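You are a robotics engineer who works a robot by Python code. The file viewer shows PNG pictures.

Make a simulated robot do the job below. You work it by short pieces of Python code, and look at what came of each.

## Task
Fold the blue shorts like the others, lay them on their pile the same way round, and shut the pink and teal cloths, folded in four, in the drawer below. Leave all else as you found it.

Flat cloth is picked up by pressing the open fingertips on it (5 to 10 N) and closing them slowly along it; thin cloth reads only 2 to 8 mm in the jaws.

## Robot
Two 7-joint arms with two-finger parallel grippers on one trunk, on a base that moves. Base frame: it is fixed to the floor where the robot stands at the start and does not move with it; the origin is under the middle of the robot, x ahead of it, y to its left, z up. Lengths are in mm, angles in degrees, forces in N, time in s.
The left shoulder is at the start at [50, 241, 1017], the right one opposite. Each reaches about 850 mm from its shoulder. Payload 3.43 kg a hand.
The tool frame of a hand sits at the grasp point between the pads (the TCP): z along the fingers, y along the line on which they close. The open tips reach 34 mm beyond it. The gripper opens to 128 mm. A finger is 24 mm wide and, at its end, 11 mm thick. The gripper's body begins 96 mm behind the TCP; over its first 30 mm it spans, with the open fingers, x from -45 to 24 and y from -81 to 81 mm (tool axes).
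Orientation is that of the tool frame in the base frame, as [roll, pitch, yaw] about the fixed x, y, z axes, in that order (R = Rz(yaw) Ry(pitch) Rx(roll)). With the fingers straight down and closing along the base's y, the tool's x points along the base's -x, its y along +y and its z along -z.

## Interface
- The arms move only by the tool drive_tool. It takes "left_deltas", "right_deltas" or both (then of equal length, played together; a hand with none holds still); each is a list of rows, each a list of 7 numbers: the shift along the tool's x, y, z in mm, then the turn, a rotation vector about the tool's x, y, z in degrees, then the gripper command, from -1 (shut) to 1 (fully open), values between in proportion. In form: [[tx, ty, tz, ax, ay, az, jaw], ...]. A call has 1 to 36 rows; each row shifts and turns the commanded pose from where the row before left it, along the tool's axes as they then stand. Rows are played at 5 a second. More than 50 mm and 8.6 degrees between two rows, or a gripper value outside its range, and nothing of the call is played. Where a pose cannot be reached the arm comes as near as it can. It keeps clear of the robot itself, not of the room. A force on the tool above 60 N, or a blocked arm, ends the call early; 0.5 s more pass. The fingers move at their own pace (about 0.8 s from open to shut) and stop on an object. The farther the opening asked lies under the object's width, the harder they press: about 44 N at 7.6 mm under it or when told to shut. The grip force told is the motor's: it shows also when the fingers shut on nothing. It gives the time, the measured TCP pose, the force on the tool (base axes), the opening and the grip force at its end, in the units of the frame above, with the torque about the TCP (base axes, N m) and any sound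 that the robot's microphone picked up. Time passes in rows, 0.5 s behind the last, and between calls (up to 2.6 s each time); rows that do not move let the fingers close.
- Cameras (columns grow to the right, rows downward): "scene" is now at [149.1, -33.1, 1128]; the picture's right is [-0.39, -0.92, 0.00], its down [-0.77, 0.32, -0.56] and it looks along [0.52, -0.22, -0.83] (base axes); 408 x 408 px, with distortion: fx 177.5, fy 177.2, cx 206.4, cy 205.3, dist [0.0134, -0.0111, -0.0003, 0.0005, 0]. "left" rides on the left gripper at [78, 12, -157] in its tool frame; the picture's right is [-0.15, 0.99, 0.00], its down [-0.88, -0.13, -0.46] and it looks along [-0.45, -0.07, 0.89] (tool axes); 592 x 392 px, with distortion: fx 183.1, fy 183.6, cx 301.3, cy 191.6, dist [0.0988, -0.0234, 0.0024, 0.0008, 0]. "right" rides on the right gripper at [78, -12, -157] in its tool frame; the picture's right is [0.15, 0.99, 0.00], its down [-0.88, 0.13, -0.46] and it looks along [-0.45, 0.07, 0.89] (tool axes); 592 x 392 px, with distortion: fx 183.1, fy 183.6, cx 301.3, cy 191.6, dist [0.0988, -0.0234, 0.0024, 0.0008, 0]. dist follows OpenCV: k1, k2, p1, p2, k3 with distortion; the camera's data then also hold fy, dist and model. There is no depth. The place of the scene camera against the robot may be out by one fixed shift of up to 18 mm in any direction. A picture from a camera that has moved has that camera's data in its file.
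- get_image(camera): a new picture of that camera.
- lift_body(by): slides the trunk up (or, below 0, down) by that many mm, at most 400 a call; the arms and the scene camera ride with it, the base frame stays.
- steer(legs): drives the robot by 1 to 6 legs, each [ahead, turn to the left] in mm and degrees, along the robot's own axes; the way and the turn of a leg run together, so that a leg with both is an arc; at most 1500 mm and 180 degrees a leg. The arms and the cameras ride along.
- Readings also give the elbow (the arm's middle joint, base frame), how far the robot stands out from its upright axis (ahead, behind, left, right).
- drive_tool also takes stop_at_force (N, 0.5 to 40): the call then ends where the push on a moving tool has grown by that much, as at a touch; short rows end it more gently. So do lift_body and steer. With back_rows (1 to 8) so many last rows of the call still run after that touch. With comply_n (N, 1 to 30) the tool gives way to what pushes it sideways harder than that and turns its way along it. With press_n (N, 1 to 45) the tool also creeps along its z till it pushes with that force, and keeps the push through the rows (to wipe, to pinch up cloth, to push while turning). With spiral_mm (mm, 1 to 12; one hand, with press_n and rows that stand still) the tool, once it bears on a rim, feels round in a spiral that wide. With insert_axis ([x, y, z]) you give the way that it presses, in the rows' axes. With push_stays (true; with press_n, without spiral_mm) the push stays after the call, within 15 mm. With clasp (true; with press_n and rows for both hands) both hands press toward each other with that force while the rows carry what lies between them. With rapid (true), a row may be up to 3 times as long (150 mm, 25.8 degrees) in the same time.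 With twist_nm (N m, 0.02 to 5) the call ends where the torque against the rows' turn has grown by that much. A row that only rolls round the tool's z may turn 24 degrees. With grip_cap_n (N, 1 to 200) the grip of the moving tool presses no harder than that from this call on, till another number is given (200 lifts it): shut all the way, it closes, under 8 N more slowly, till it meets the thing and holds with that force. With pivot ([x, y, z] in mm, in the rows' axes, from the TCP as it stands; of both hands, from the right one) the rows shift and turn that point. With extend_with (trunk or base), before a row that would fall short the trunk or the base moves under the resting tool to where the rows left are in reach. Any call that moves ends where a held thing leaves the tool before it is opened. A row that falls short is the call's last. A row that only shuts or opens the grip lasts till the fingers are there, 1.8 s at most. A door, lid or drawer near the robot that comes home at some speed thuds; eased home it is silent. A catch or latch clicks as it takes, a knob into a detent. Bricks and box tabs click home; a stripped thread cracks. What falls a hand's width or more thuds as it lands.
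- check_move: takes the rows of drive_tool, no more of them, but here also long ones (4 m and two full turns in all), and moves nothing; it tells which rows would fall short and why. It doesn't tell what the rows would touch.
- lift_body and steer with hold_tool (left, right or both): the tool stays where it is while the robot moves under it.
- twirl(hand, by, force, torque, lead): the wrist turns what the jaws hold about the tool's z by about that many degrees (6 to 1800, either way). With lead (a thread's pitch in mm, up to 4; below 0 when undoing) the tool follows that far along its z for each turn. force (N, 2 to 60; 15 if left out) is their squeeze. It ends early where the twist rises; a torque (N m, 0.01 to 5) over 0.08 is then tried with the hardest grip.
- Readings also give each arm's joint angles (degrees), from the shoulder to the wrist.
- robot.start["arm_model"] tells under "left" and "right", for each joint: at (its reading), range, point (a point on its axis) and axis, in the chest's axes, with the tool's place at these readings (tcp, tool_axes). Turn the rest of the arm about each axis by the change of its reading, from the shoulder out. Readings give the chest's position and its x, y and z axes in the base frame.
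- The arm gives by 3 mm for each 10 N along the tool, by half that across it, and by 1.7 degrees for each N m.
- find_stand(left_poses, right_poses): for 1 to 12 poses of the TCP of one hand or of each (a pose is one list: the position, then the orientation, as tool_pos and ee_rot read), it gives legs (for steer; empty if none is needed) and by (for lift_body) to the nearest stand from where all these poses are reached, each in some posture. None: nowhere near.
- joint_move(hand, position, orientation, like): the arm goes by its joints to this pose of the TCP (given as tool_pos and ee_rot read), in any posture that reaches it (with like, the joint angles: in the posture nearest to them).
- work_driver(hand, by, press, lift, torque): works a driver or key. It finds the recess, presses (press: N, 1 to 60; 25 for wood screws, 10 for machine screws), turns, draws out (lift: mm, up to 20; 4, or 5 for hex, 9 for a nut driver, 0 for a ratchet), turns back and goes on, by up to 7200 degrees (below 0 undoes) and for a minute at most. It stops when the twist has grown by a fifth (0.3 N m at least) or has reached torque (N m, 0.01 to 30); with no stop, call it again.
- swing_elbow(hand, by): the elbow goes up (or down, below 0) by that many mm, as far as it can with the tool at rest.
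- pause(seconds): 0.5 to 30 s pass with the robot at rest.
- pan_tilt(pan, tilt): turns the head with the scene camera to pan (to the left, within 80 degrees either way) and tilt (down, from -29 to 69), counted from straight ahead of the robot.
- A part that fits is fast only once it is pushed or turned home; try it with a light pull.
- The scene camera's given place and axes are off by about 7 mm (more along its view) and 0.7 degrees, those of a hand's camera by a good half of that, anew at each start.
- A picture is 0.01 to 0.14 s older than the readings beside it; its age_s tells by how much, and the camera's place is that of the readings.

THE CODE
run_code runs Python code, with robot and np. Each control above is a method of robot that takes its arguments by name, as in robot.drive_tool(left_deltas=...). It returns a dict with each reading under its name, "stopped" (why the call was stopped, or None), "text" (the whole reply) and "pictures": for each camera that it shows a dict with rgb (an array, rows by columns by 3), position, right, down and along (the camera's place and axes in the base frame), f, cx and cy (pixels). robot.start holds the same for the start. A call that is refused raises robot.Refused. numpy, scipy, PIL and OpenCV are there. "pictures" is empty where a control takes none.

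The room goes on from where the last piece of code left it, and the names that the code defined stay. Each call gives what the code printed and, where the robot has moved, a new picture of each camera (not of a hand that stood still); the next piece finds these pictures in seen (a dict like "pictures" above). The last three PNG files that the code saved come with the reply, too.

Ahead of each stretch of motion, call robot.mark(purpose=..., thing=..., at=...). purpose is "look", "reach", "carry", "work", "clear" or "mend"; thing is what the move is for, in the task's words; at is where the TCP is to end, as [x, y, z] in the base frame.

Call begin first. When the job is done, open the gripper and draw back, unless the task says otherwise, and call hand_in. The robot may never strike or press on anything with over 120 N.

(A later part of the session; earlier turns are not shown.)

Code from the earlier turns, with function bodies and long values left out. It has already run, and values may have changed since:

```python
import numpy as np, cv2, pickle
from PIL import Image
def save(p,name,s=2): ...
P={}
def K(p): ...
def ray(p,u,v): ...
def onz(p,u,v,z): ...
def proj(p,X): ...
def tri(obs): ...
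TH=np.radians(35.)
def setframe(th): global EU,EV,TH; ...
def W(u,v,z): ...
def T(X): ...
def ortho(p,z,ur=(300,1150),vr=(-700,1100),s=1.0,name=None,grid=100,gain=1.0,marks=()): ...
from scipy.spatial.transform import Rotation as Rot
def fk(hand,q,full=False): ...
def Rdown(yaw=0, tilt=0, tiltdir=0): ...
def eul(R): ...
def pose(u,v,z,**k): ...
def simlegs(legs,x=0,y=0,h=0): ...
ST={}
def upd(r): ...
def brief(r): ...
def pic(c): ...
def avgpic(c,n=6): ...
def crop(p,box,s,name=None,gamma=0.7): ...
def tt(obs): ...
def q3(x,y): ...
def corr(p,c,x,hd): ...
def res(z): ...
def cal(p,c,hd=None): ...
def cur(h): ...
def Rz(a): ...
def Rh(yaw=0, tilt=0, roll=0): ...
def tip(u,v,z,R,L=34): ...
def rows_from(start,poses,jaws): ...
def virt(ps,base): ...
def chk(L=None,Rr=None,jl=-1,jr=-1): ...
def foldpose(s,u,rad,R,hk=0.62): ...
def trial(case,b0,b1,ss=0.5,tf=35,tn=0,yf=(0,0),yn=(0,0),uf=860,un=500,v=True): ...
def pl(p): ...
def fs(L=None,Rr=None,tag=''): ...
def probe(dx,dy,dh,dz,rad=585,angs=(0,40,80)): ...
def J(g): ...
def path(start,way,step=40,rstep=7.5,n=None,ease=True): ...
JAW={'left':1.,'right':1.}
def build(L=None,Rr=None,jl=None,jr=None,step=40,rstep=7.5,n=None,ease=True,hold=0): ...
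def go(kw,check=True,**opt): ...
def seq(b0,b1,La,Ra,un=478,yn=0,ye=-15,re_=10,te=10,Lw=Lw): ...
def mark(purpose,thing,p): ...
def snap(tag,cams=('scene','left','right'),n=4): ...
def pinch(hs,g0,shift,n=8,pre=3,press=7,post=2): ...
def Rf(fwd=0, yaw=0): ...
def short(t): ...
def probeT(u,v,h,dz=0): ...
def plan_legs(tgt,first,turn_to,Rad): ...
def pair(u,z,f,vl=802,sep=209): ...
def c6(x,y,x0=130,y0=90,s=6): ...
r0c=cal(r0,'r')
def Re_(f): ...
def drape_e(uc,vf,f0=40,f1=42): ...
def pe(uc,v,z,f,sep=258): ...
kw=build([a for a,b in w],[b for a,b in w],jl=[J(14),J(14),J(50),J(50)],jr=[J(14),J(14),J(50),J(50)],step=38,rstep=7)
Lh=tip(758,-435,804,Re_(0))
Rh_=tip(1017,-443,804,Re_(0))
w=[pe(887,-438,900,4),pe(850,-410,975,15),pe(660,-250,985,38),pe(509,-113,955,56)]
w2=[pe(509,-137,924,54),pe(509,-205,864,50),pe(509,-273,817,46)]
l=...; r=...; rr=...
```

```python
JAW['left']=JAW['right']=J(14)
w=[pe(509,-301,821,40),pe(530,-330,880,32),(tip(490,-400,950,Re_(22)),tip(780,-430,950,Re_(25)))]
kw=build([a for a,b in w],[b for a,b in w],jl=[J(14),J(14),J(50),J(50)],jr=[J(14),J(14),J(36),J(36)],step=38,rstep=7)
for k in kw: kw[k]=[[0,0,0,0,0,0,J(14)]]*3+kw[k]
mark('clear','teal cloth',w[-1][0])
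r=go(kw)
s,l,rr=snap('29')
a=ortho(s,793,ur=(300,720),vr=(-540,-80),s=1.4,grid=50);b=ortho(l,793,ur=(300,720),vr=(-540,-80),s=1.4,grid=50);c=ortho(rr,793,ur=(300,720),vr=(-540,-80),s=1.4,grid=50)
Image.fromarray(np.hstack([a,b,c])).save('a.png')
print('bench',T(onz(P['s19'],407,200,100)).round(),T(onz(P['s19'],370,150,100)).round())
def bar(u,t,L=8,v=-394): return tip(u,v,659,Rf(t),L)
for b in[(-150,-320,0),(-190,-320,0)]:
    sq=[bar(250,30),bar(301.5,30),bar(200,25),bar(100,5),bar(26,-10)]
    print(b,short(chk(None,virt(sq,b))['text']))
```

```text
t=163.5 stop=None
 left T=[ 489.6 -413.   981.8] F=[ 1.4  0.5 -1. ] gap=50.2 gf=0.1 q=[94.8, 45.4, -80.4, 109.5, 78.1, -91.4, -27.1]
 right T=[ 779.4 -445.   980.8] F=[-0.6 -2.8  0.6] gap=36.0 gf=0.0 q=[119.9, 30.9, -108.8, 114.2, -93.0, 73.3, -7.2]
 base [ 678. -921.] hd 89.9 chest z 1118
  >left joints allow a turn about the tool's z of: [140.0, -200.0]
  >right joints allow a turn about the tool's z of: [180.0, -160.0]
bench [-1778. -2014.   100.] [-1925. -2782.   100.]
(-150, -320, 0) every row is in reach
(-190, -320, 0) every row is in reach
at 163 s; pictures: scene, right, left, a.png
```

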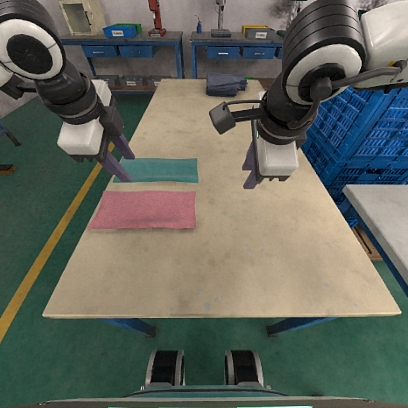

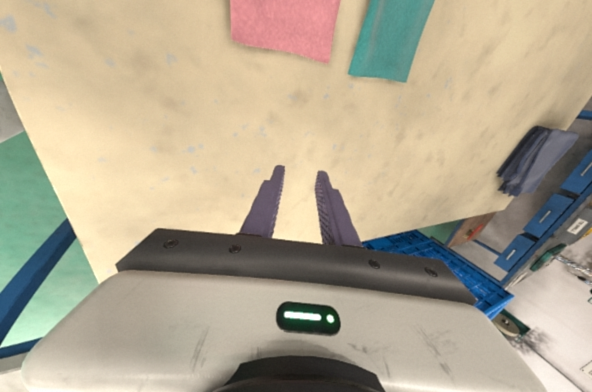

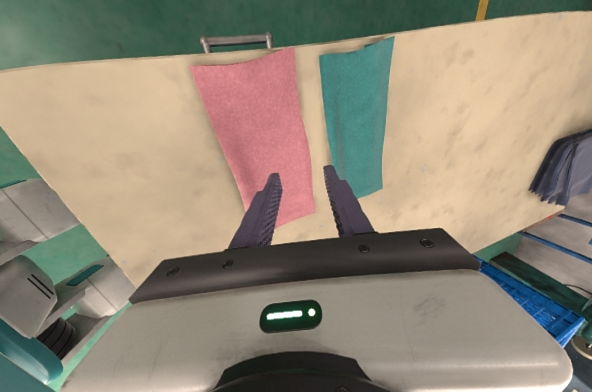

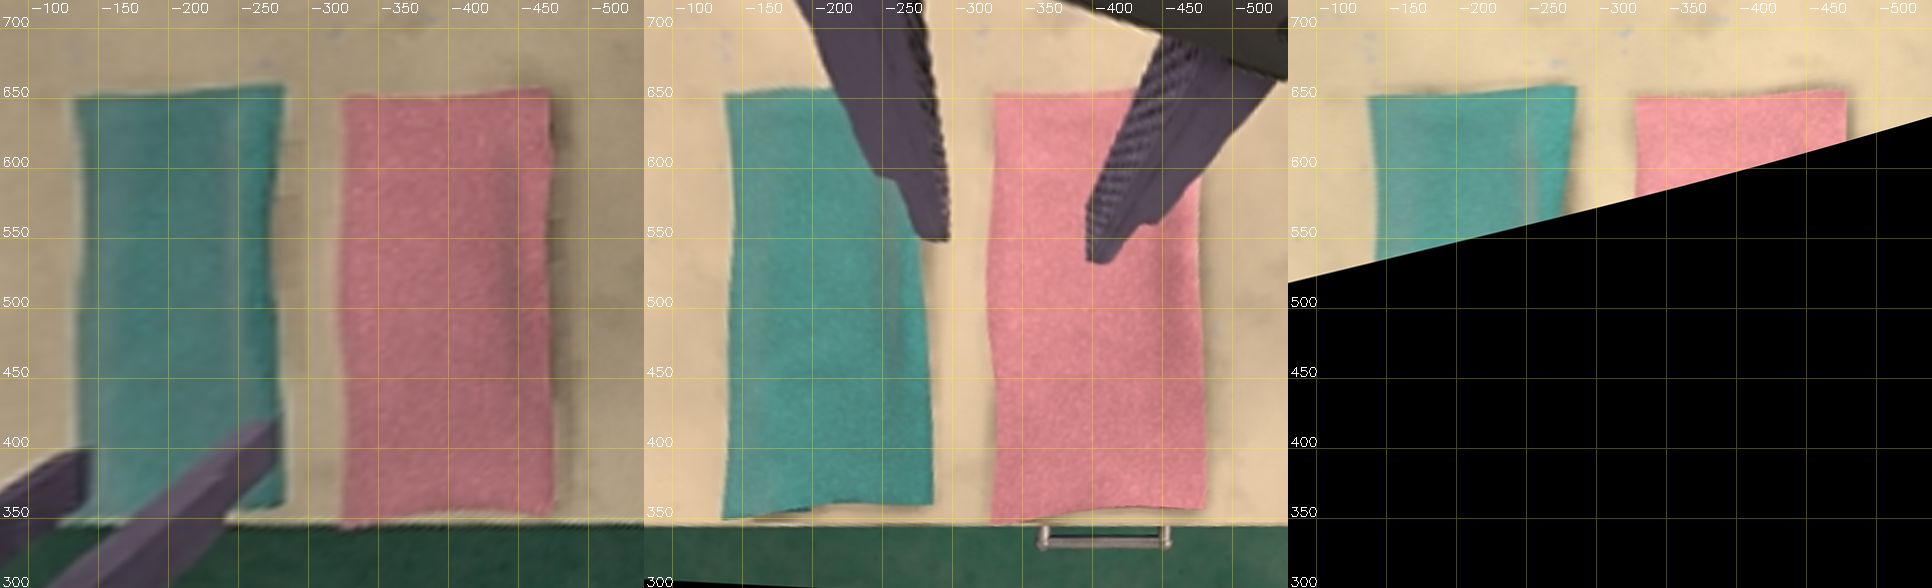

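```python
R_=419
legs=[[-R_*np.pi/2,-90],[-R_*np.pi/2,-90],[-600,0],[0,90]]
for i in range(1,5): print(simlegs(legs[:i],*ST['robot x, y, heading']))
mark('reach','drawer handle',bar(301.5,30))
r=brief(robot.steer(legs=legs))
robot.pan_tilt(pan=-3,tilt=58)
s,l,rr=snap('30');save(s,'a.png',3)
```

```text
(array([  259., -1339.]), np.float64(-0.1))
(array([-160., -919.]), np.float64(-90.1))
(array([-159., -319.]), np.float64(-90.1))
(array([-159., -319.]), np.float64(-0.1))
t=178.2 stop=None
 left T=[ 335.3 -132.5  981.6] F=[-0.2 -2.1 -0.2] gap=50.2 gf=0.0 q=[94.7, 45.3, -80.3, 109.5, 77.8, -91.5, -26.7]
 right T=[ 308.6 -423.1  980.6] F=[-3.   0.   1.7] gap=36.0 gf=0.0 q=[120.6, 30.5, -109.7, 114.0, -92.5, 72.7, -7.3]
 base [-173. -331.] hd 0.8 chest z 1118
  >cut short: leg 1, 2
at 179 s; pictures: scene, right, left, a.png
```

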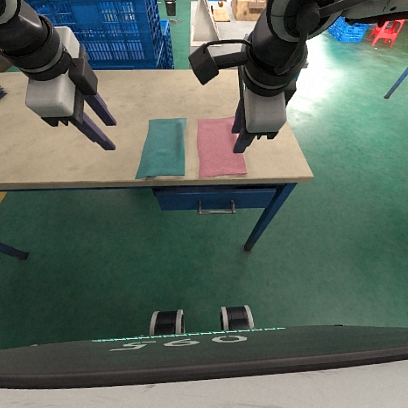

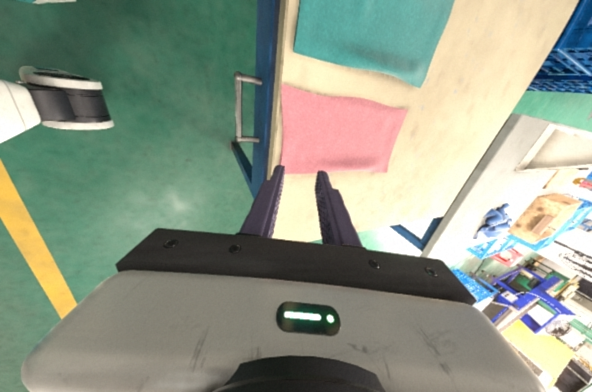

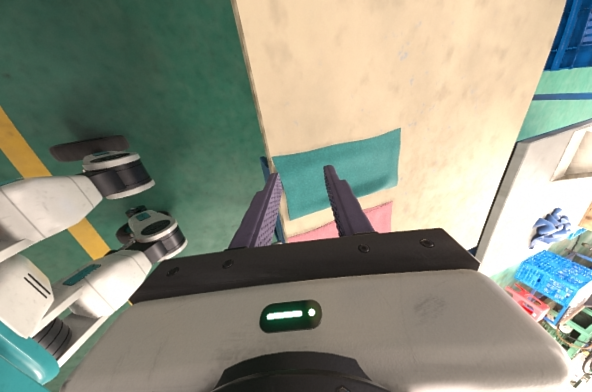

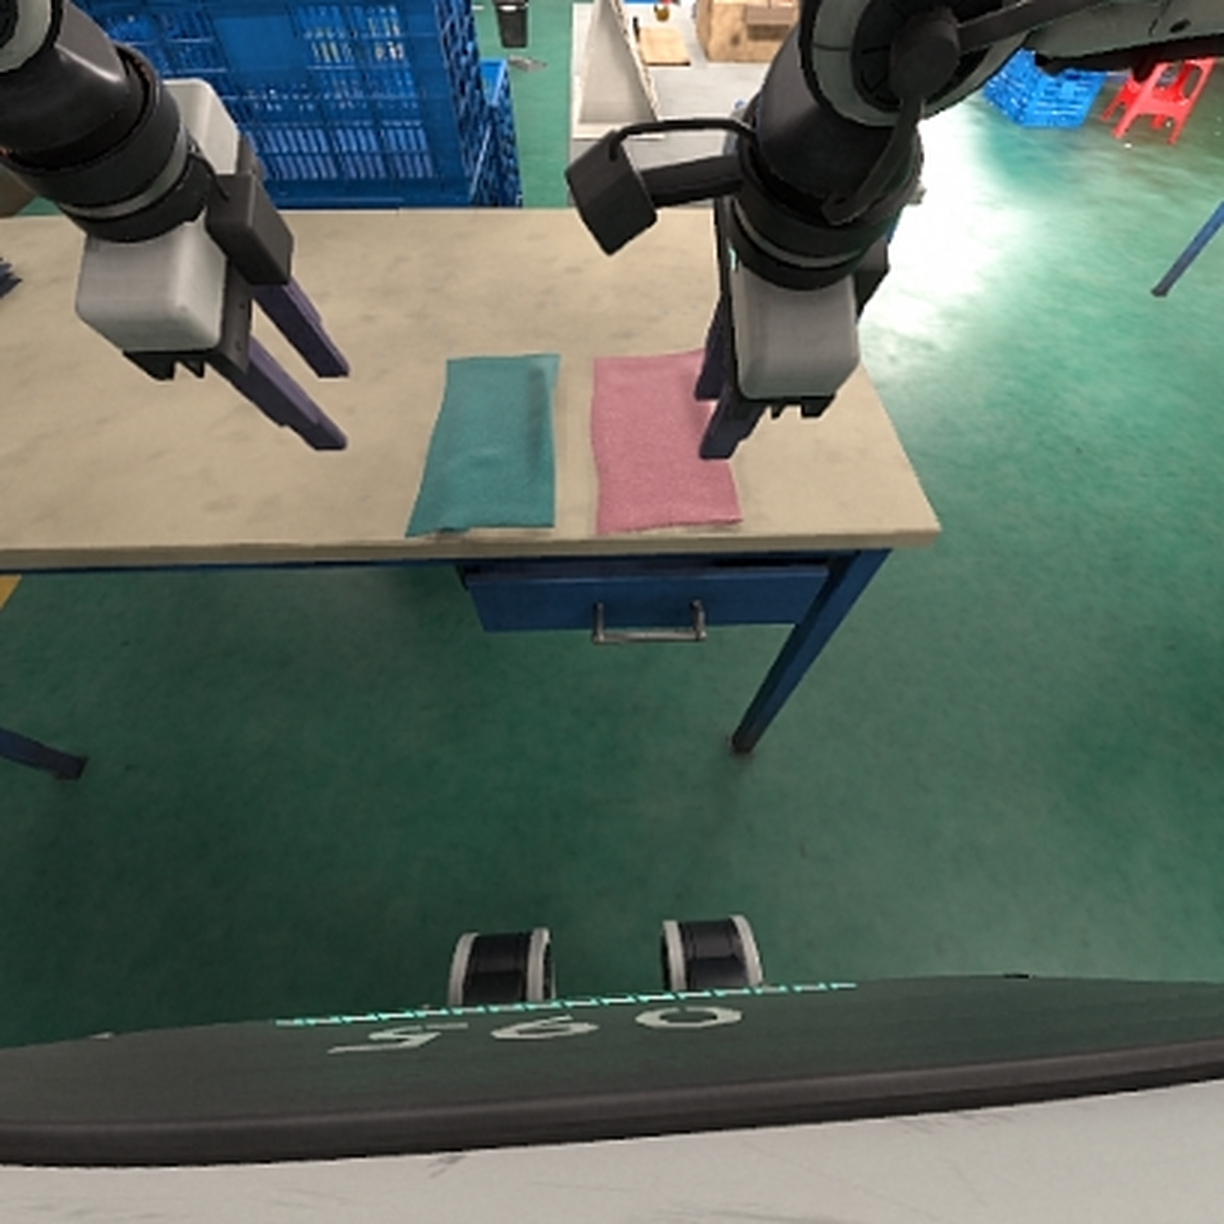

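```python
l21=P['l21'];l24=P['l24']
print('bar L',tt([(s,*q3(598,637)),(rr,238.3,76),(l21,355,64.5),(l24,293.5,100.5)]))
print('bar R',tt([(s,*q3(700,634)),(rr,238,139),(l21,280,79),(l24,235,109.5)]))
print('post',tt([(rr,260.5,81),(s,*q3(599,607))]),tt([(rr,258,141),(s,*q3(696,604))]))
H0=tip(262,-394,735,Rf(30),8)
mark('reach','drawer handle',bar(301.5,30))
r=go(build(None,[tip(255,-405,850,Rf(28),8),H0],jr=J(40),step=38))
if r:
    s,rr=snap('31',['scene','right']);crop(rr,(180,40,420,260),5,'a.png');crop(s,(140,130,300,250),7,'b.png')
```

```text
bar L (array([ 301.4, -330.8,  668.8]), [[0.5, -0.3], [0.7, -2.0], [-0.7, 0.1], [-0.7, -1.3]])
bar R (array([ 300.6, -451.3,  669.9]), [[0.7, -0.2], [1.3, -1.5], [-0.1, -1.0], [-1.2, -1.3]])
post (array([ 344.8, -332.4,  664.5]), [[0.1, -0.8], [0.4, 0.0]]) (array([ 342.8, -452.4,  670. ]), [[-0.1, -1.6], [1.0, -0.2]])
t=181.6 stop=None
 left T=[ 335.3 -132.5  981.4] F=[-0.4 -1.9  0. ] gap=50.2 gf=0.0 q=[94.8, 45.3, -80.3, 109.4, 77.9, -91.6, -26.7]
 right T=[ 257.9 -394.7  742. ] F=[-0.4 -0.7  0.8] gap=39.1 gf=0.0 q=[93.0, 15.9, -128.0, 116.2, -136.6, 67.6, 30.2]
 base [-173. -331.] hd 0.8 chest z 1117
  >right joints allow a turn about the tool's z of: [180.0, -220.0]
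at 182 s; pictures: scene, right, a.png, b.png
```

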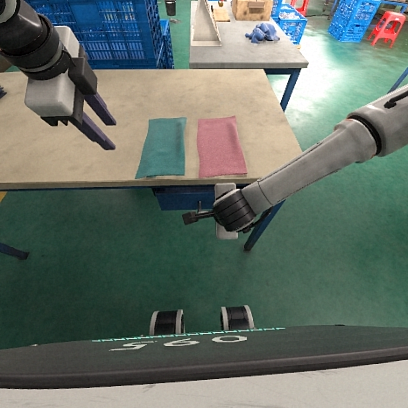

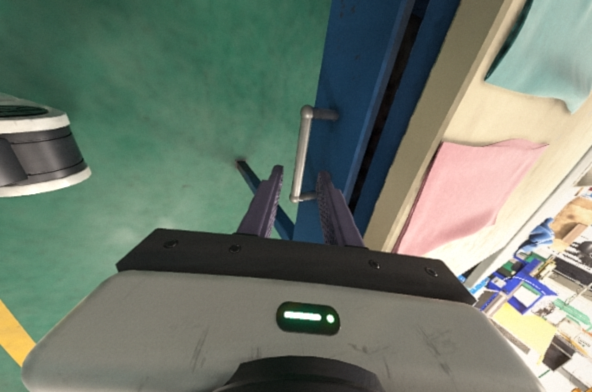

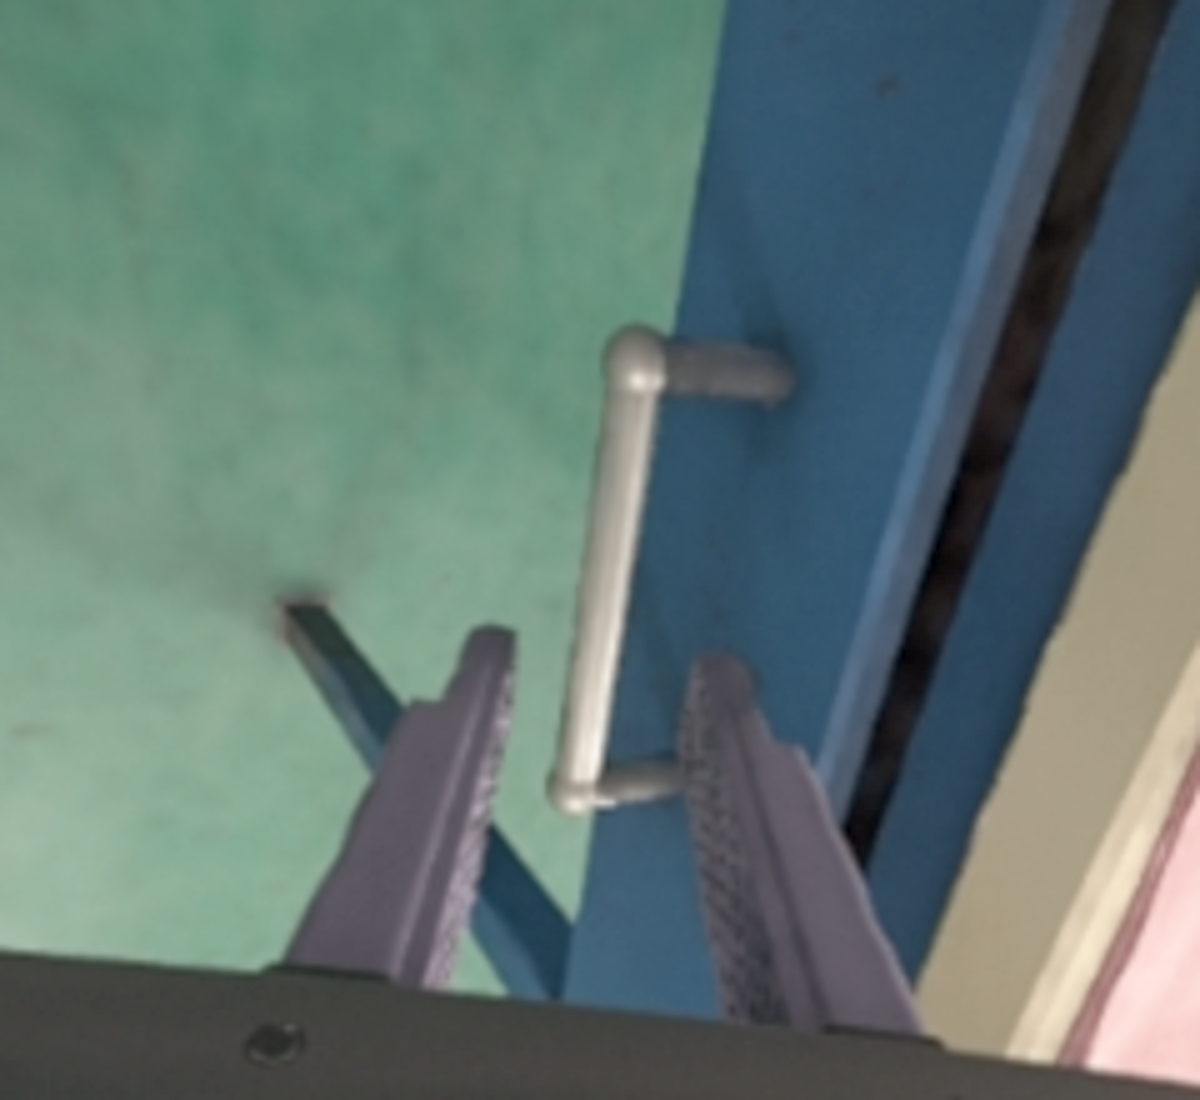

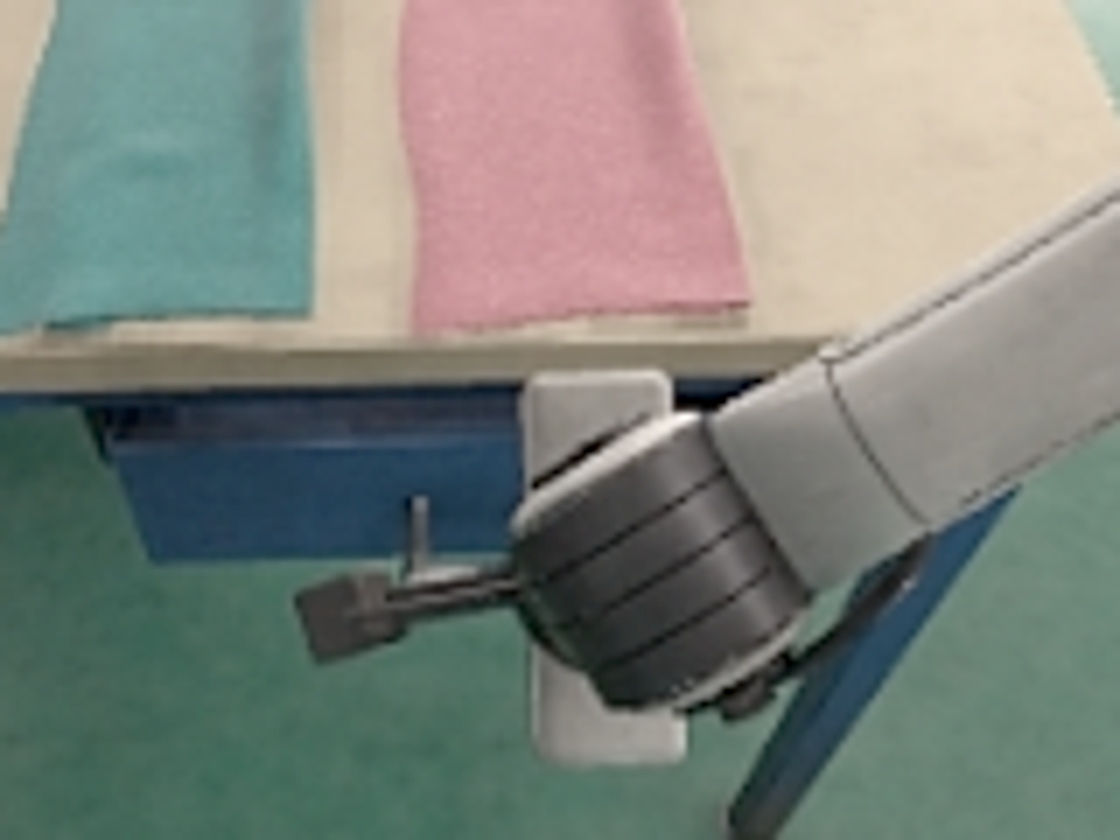

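```python
def c5(x,y): return c6(x,y,180,40,5)
r30=P['r30'];s30=P['s30']
print('bar L',tt([(rr,*c5(636,360)),(r30,238.3,76),(l21,355,64.5),(l24,293.5,100.5),(r0c,*q3(1072,408)),(s30,*q3(598,637))]))
print('bar R',tt([(rr,*c5(574,787)),(r30,238,139),(l21,280,79),(l24,235,109.5),(r0c,*q3(908,488)),(s30,*q3(700,634))]))
print('post L',tt([(rr,*c5(775,372)),(r30,260.5,81),(r0c,*q3(1088,468))]))
def onu(p,x,y,u):
    o,d=ray(p,x,y);return T(o+d*(u-o@EU)/(d@EU)).round(1)
for nm,px in[('bottom',(700,170)),('top front edge',(970,270))]: print(nm,onu(rr,*c5(*px),347))
```

```text
bar L (array([ 300.6, -331.7,  667.5]), [[2.6, -1.6], [0.2, -1.5], [-1.5, -0.4], [-1.6, -1.7], [1.5, 0.3], [0.8, 0.1]])
bar R (array([ 300.1, -452. ,  668.1]), [[1.7, 0.2], [0.9, -1.4], [-0.5, -1.2], [-2.3, -1.6], [1.2, -0.2], [0.9, 0.1]])
post L (array([ 346. , -334.2,  659.5]), [[-0.5, 0.4], [0.0, 0.2], [0.6, 0.0]])
bottom [ 347.  -288.8  607.5]
top front edge [ 347.  -306.6  714.4]
at 182 s; pictures: none, as the robot has not moved
```

```python
def bar(u,t,L=12,v=-392,z=664): return tip(u,v,z,Rf(t),L)
mark('reach','drawer handle',bar(300.5,30))
kw=build(None,[bar(300.5,30)],jr=J(27),step=20)
kw['right_deltas']+=[[0,0,0,0,0,0,-1]]
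r=go(kw)
if r and 6<r['right_finger_gap']<16 and r['stopped'] is None:
    mark('work','drawer',bar(26,-5))
    r=go(build(None,[bar(270,30),bar(100,12)],step=14))
    s,rr=snap('32',['scene','right']);save(s,'a.png',3)
```

```text
t=183.9 stop=None
 left T=[ 335.4 -132.7  981.6] F=[-0.3 -0.9 -0.5] gap=50.2 gf=0.0 q=[94.6, 45.3, -80.4, 109.5, 77.7, -91.4, -26.6]
 right T=[ 294.9 -391.7  674. ] F=[-2.  -1.1  0.9] gap=13.6 gf=44.0 q=[84.3, 12.6, -131.2, 100.7, -141.9, 59.4, 28.1]
 base [-173. -331.] hd 0.8 chest z 1119
  >right joints allow a turn about the tool's z of: [180.0, -210.0]
t=187.8 stop=None
 left T=[ 336.1 -132.4  981. ] F=[-0.5 -0.6 -1. ] gap=50.2 gf=0.0 q=[94.7, 45.3, -80.3, 109.5, 77.8, -91.5, -26.6]
 right T=[ 108.8 -391.4  676.7] F=[16.2  1.8 -1.5] gap=13.8 gf=43.9 q=[80.4, 12.7, -129.9, 123.4, -136.6, 70.6, 38.6]
 base [-173. -331.] hd 0.8 chest z 1118
  >right joints allow a turn about the tool's z of: [180.0, -230.0]
at 188 s; pictures: scene, right, a.png
```

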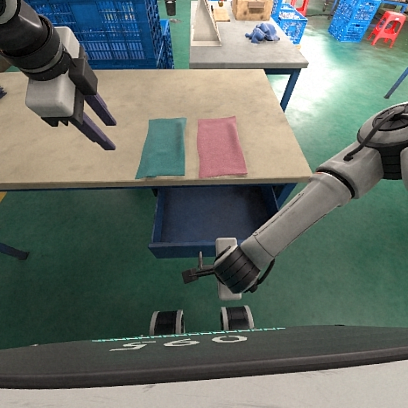

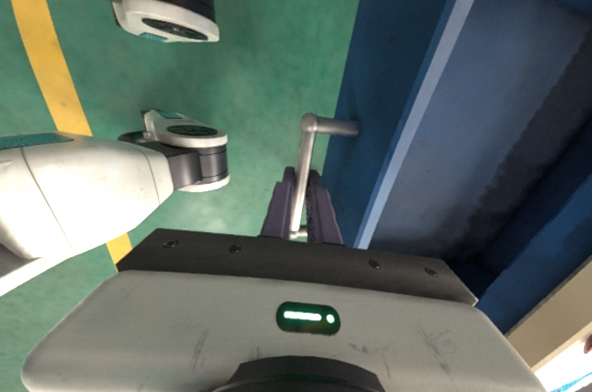

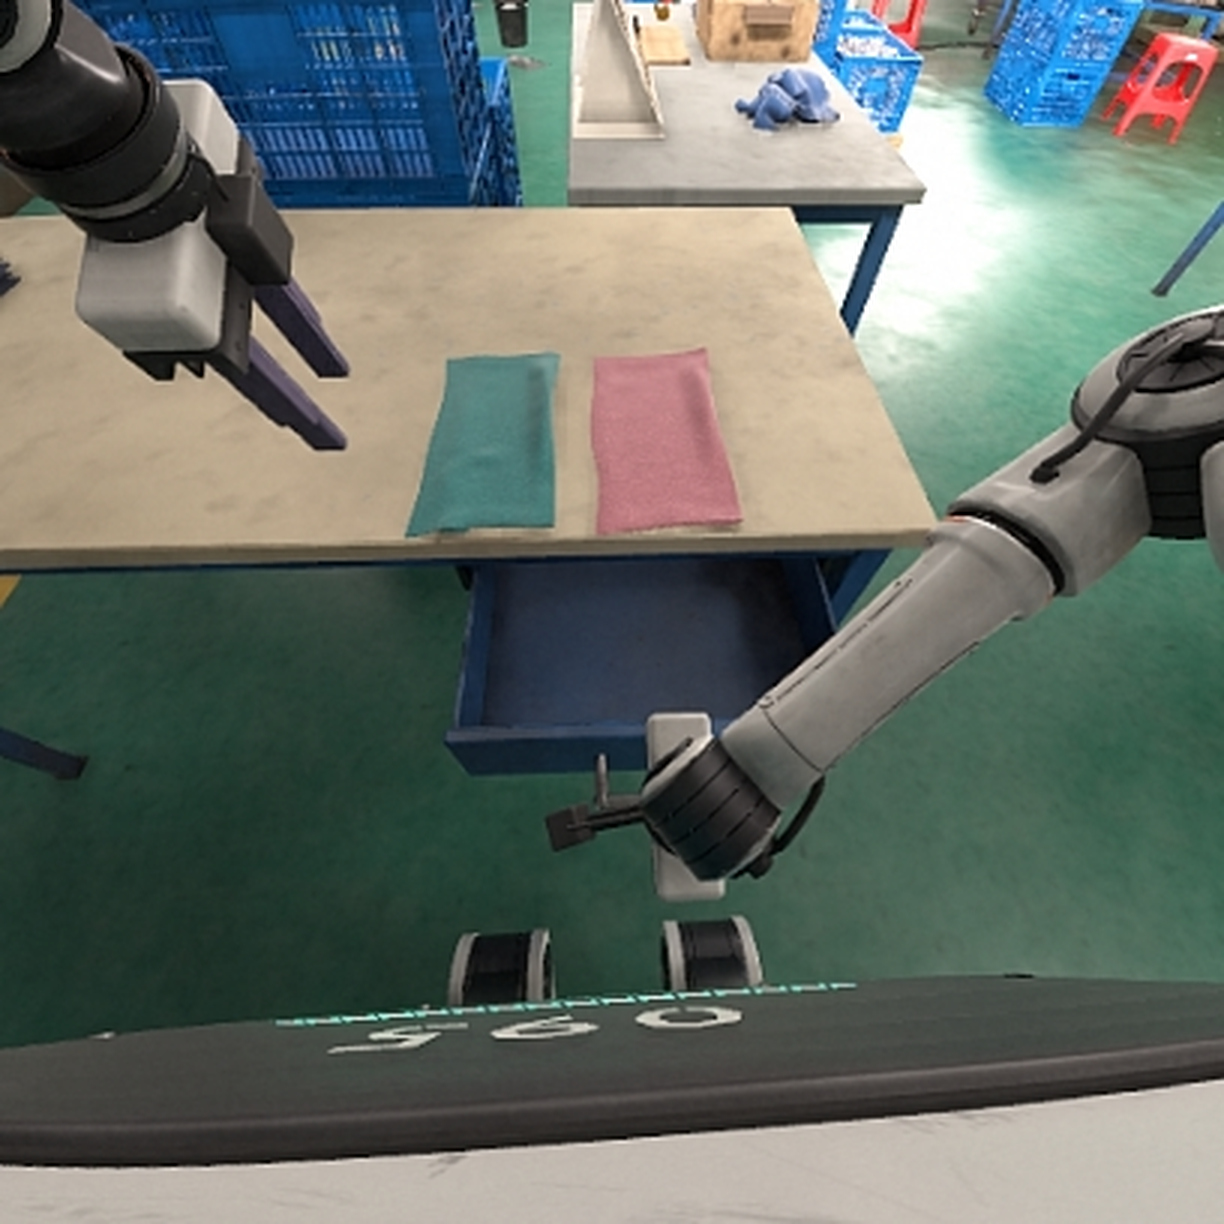

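```python
r=go(build(None,[bar(20,0)],step=10,ease=False),stop_at_force=14)
s,rr=snap('33',['scene','right']);save(s,'a.png',3);save(rr,'b.png',2)
print(ST['right_ee_rot'],ST['right_ft_torque'])
```

```text
t=191.8 stop=None
 left T=[ 336.  -132.5  981. ] F=[-0.5 -0.6 -1. ] gap=50.2 gf=0.0 q=[94.6, 45.3, -80.4, 109.5, 77.8, -91.5, -26.6]
 right T=[  20.2 -391.2  678.4] F=[16.2  2.3  0.9] gap=13.8 gf=44.0 q=[76.6, 12.2, -128.3, 128.0, -128.4, 68.8, 38.9]
 base [-173. -331.] hd 0.8 chest z 1118
  >right joints allow a turn about the tool's z of: [180.0, -20.0]
[179.6, -0.1, 124.3] [0.62, -0.28, -0.13]
at 192 s; pictures: scene, right, a.png, b.png
```

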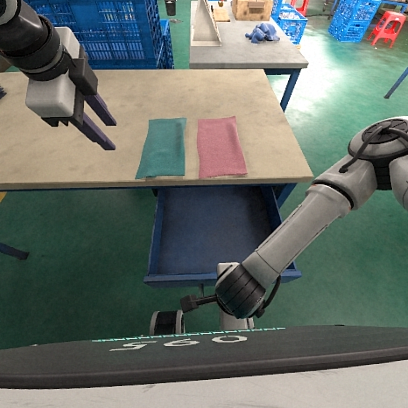

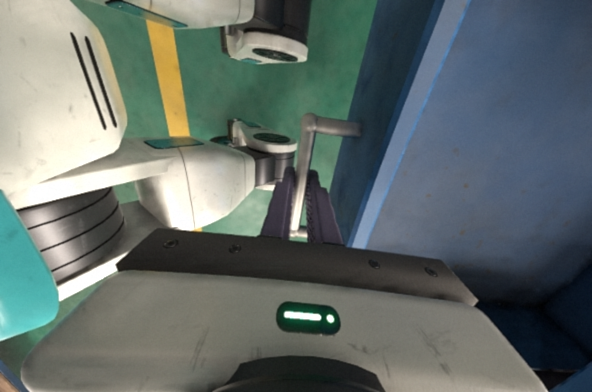

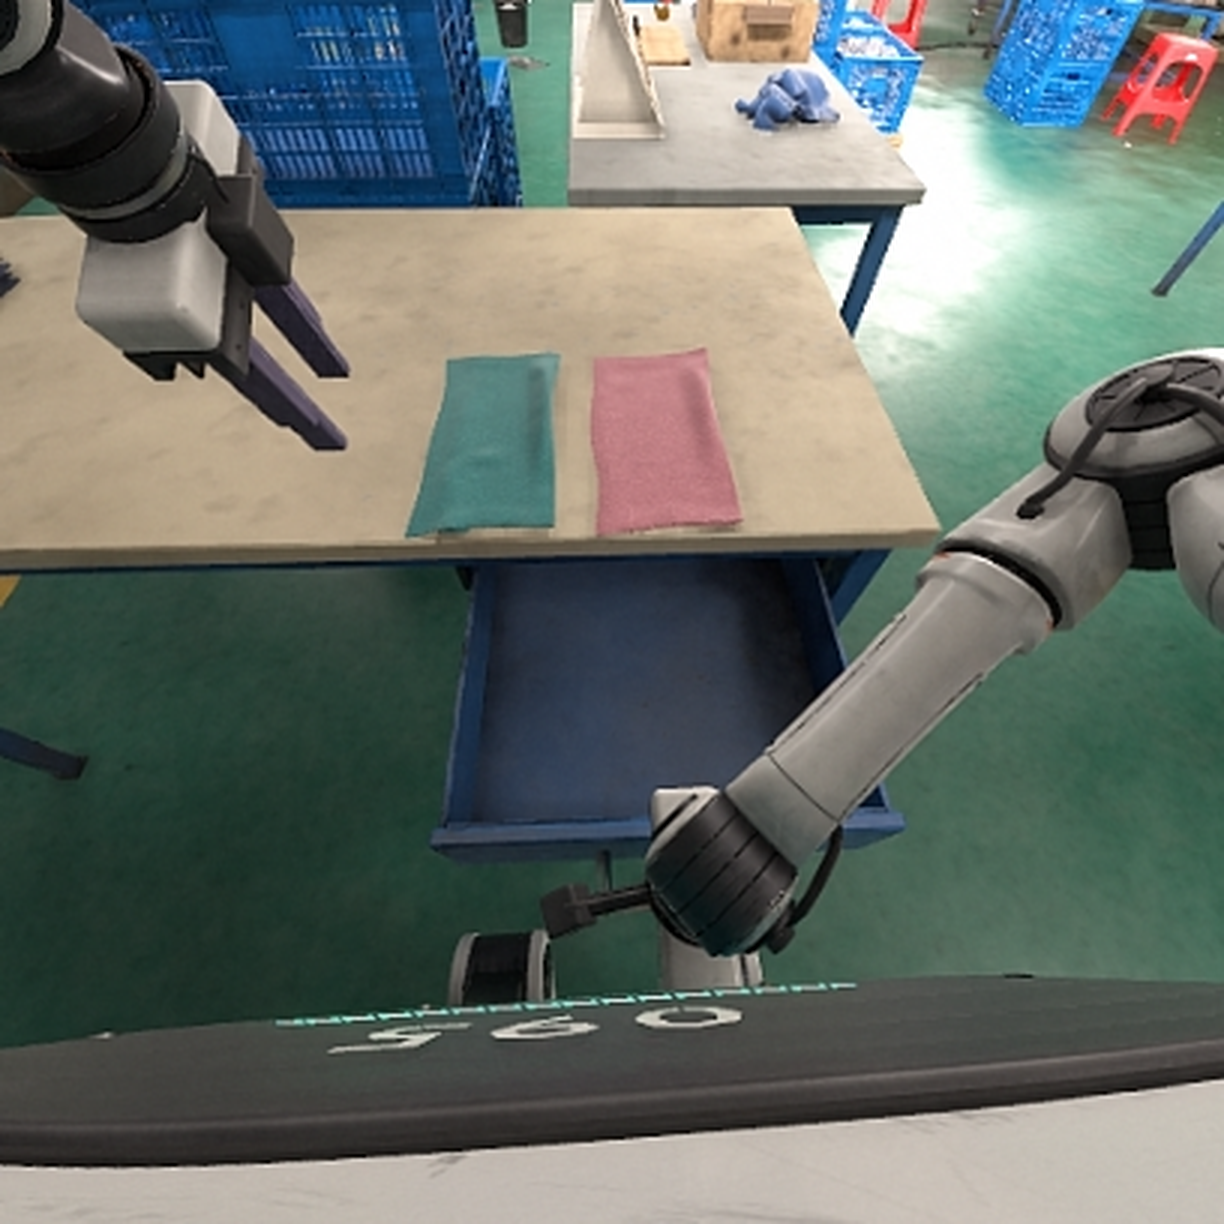

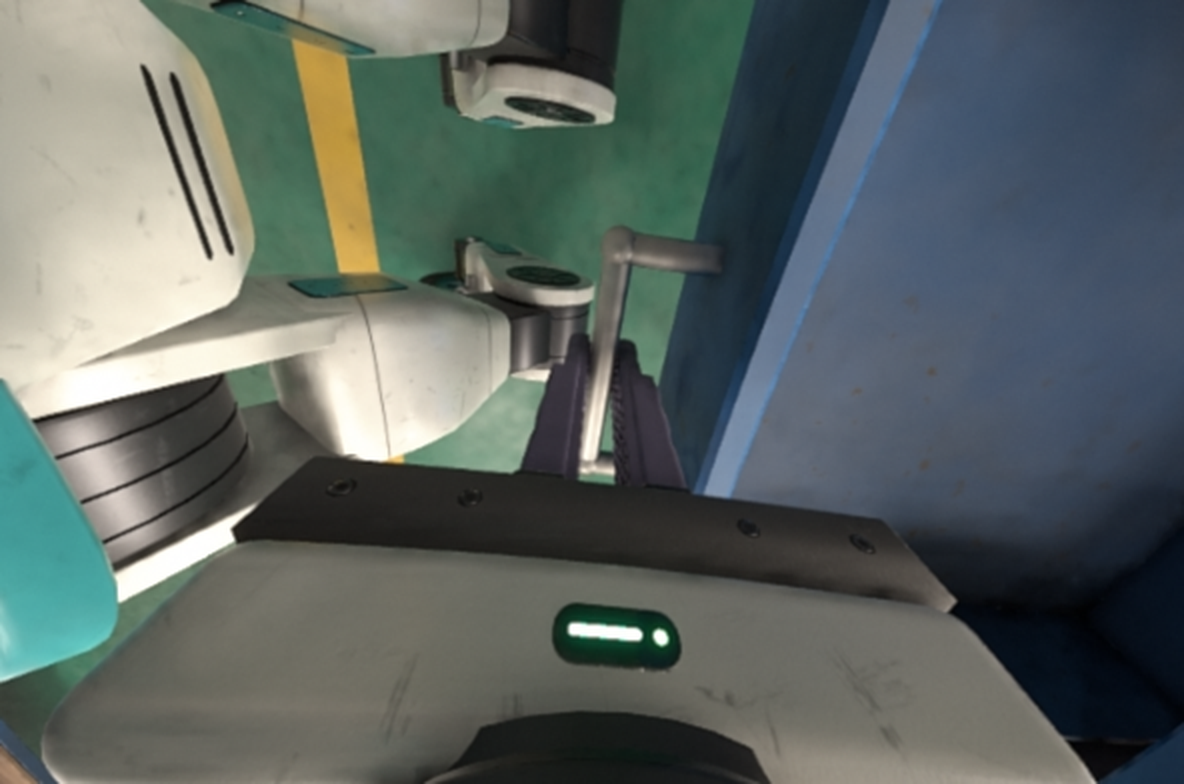

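```python
crop(s,(135,175,315,295),8,'a.png',gamma=0.55)
print('front corners',T(onz(s,*q3(432,846),714)),T(onz(s,*q3(904,828),714)),T(onz(s,*q3(434,830),714)))
def onv(p,x,y,v):
    o,d=ray(p,x,y);return T(o+d*(v-o@EV)/(d@EV)).round(1)
for z in(695,705,714): print(z,'wall tops',T(onz(s,*q3(447,815),z)).round(),T(onz(s,*q3(475,570),z)).round(),T(onz(s,*q3(816,565),z)).round(),T(onz(s,*q3(843,665),z)).round())
for z in(610,620,630): print(z,'floor',T(onz(s,*q3(470,815),z)).round(),T(onz(s,*q3(494,570),z)).round(),T(onz(s,*q3(783,565),z)).round(),T(onz(s,*q3(812,680),z)).round(),'| r',T(onz(rr,547.5,302.5,z)).round(),T(onz(rr,490,304,z)).round())
def duo(u,vc,z,f=0,sep=104,sl=14,sr=14):
    # pair of hands on a line along v, splayed outward, fingers tilted forward by f
    Rt=Rz(np.degrees(TH))@Rot.from_euler('y',-f,degrees=True).as_matrix()@Rz(-np.degrees(TH))
    return tip(u,vc+sep/2,z,Rt@Rh(-90,sl)),tip(u,vc-sep/2,z,Rt@Rh(-90,-sr))
a,b=duo(500,-400,800,20);print(T(a[1][:,2]),T(b[1][:,2]))
for u,v,h in[(-98,-331,0),(-23,-331,0),(-98,-331,15),(-98,-331,-15)]: print(probeT(u,v,h))
for b in[(-173,-331,0.8),(-130,-331,0.8),(-100,-331,0.8)]:
  for vc in(-402,-210):
    sq=[duo(350,-330,900,10,200),duo(502,vc,850),duo(502,vc,803),duo(490,vc,965,8)]
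    print(b,vc,short(chk(virt([a for a,_ in sq],b),[bar(20,0,z=800)]*0+virt([a for _,a in sq],b))['text']))
```

```text
front corners [  71.97050769 -183.43207218  714.        ] [  71.1419411  -595.11528173  714.        ] [  84.93415262 -183.2522577   714.        ]
695 wall tops [ 101. -187.  695.] [ 383. -184.  695.] [ 378. -596.  695.] [ 242. -593.  695.]
705 wall tops [  99. -190.  705.] [ 375. -187.  705.] [ 370. -591.  705.] [ 237. -588.  705.]
714 wall tops [  97. -193.  714.] [ 368. -189.  714.] [ 364. -587.  714.] [ 232. -584.  714.]
610 floor [ 119. -187.  610.] [ 448. -185.  610.] [ 444. -593.  610.] [ 264. -592.  610.] | r [ 486. -585.  610.] [ 395. -607.  610.]
620 floor [ 117. -190.  620.] [ 440. -187.  620.] [ 436. -588.  620.] [ 260. -588.  620.] | r [ 465. -573.  620.] [ 378. -594.  620.]
630 floor [ 115. -192.  630.] [ 432. -190.  630.] [ 429. -584.  630.] [ 255. -584.  630.] | r [ 444. -561.  630.] [ 361. -581.  630.]
[ 0.33186068 -0.2419219  -0.91177973] [ 0.33186068  0.2419219  -0.91177973]
((array([ -98., -330.]), 1), None)
((array([ -23., -329.]), 1), None)
((array([ -98., -330.]), 16), None)
((array([ -98., -330.]), -14), None)
(-173, -331, 0.8) -402 [('left', '2, 3, 4 ', 'the arm is stretched', '41.0'), ('right', '2, 3, 4 ', 'the arm is stretched', '16.0')]
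(-173, -331, 0.8) -210 [('left', '2, 3, 4 ', 'joint 4 at its end (1 is at the shoulder)', '14.0'), ('right', '2, 3, 4 ', 'the arm is stretched', '58.0')]
(-130, -331, 0.8) -402 [('left', '2, 3 ', 'the arm is stretched', '4.0')]
(-130, -331, 0.8) -210 [('right', '2, 3, 4 ', 'the arm is stretched', '18.0')]
(-100, -331, 0.8) -402 every row is in reach
(-100, -331, 0.8) -210 every row is in reach
at 192 s; pictures: scene, a.png
```

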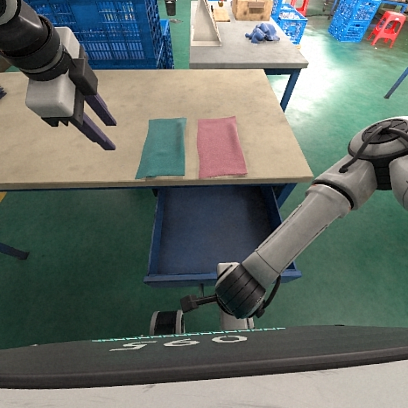

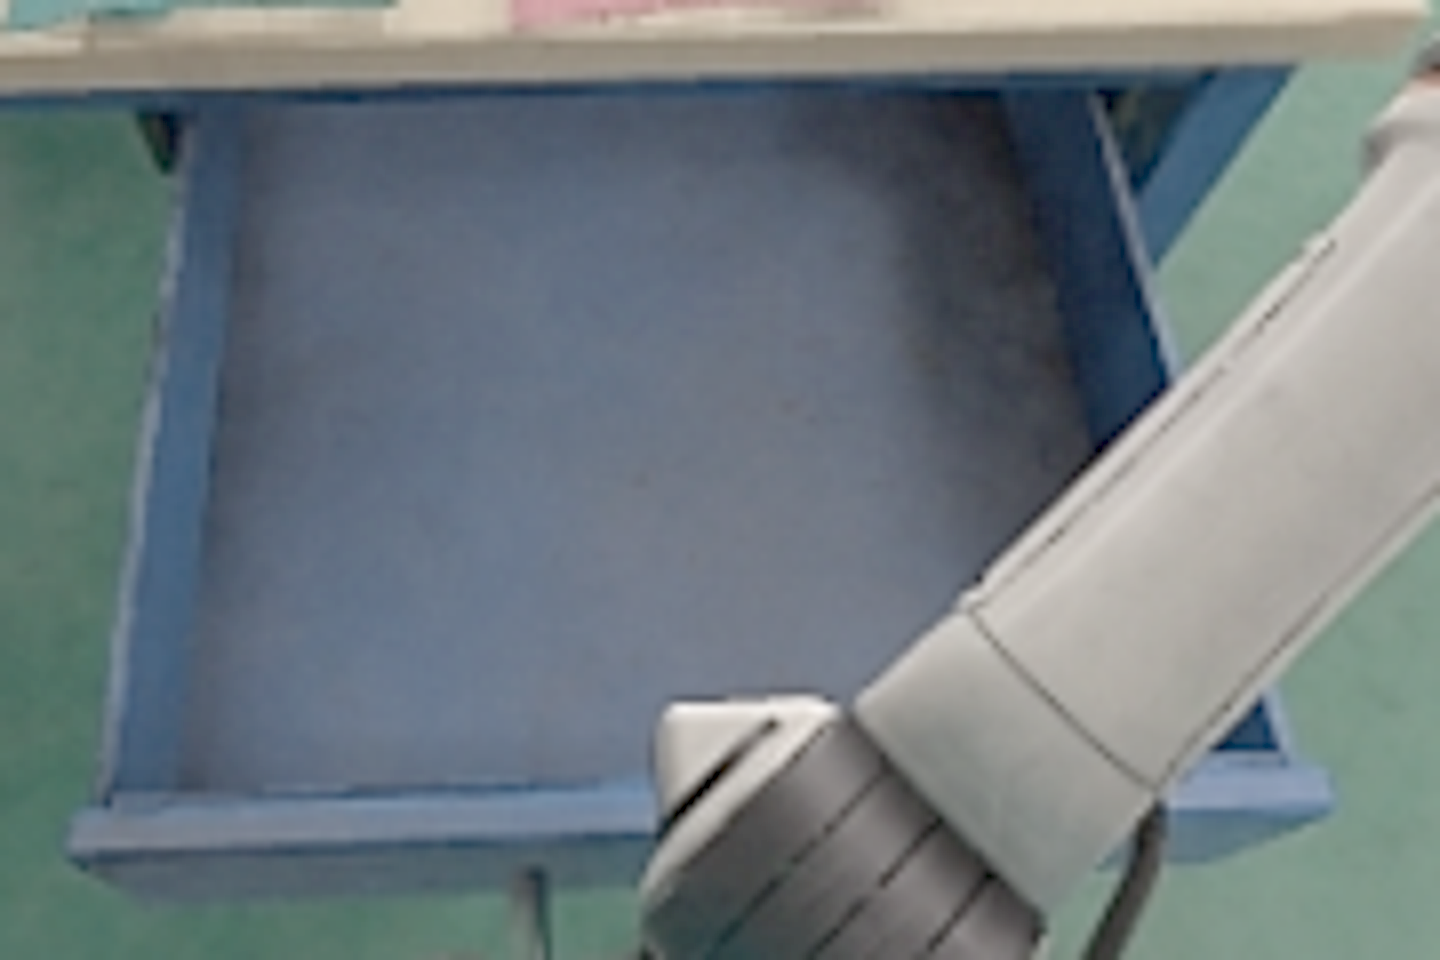

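```python
def rayz(p,x,y,zs=(760,714,660,607,550)):
    return [tuple((T(onz(p,x,y,z))[:2]-[-173,-331]).round().astype(int).tolist()) for z in zs]
print('cam',T(rr['position']))
for nm,px in[('pelvis',(127,122)),('pelvis2',(100,40)),('thigh',(195,229)),('thigh',(254,180)),('teal',(58,300)),('hip',(124,220))]: print(nm,rayz(rr,*px))
r32=P['r32'];l30=P['l30'];r31=P['r31']
print('pelvis corner',tt([(rr,127,122),(l30,52,290)]))
print('thigh end',tt([(rr,254,178),(r32,173,185)]))
save(l30,'a.png',3);save(r32,'b.png',2)
```

```text
cam [   6.87622755 -313.96886133  834.916918  ]
pelvis [(120, -2), (83, -13), (39, -27), (-4, -40), (-49, -54)]
pelvis2 [(119, 21), (81, 24), (37, 27), (-6, 30), (-53, 34)]
thigh [(137, -49), (111, -89), (80, -137), (49, -183), (17, -233)]
thigh [(164, -18), (155, -40), (144, -65), (133, -90), (121, -117)]
teal [(59, -108), (-15, -184), (-103, -274), (-188, -363), (-280, -458)]
hip [(107, -47), (62, -86), (9, -132), (-42, -177), (-98, -225)]
pelvis corner (array([-138.5, -359.6,  652.1]), [[2.2, 0.4], [-1.0, 0.5]])
thigh end (array([ -64.4, -480.2,  484.5]), [[0.4, 2.5], [-1.0, -2.9]])
at 192 s; pictures: a.png, b.png
```

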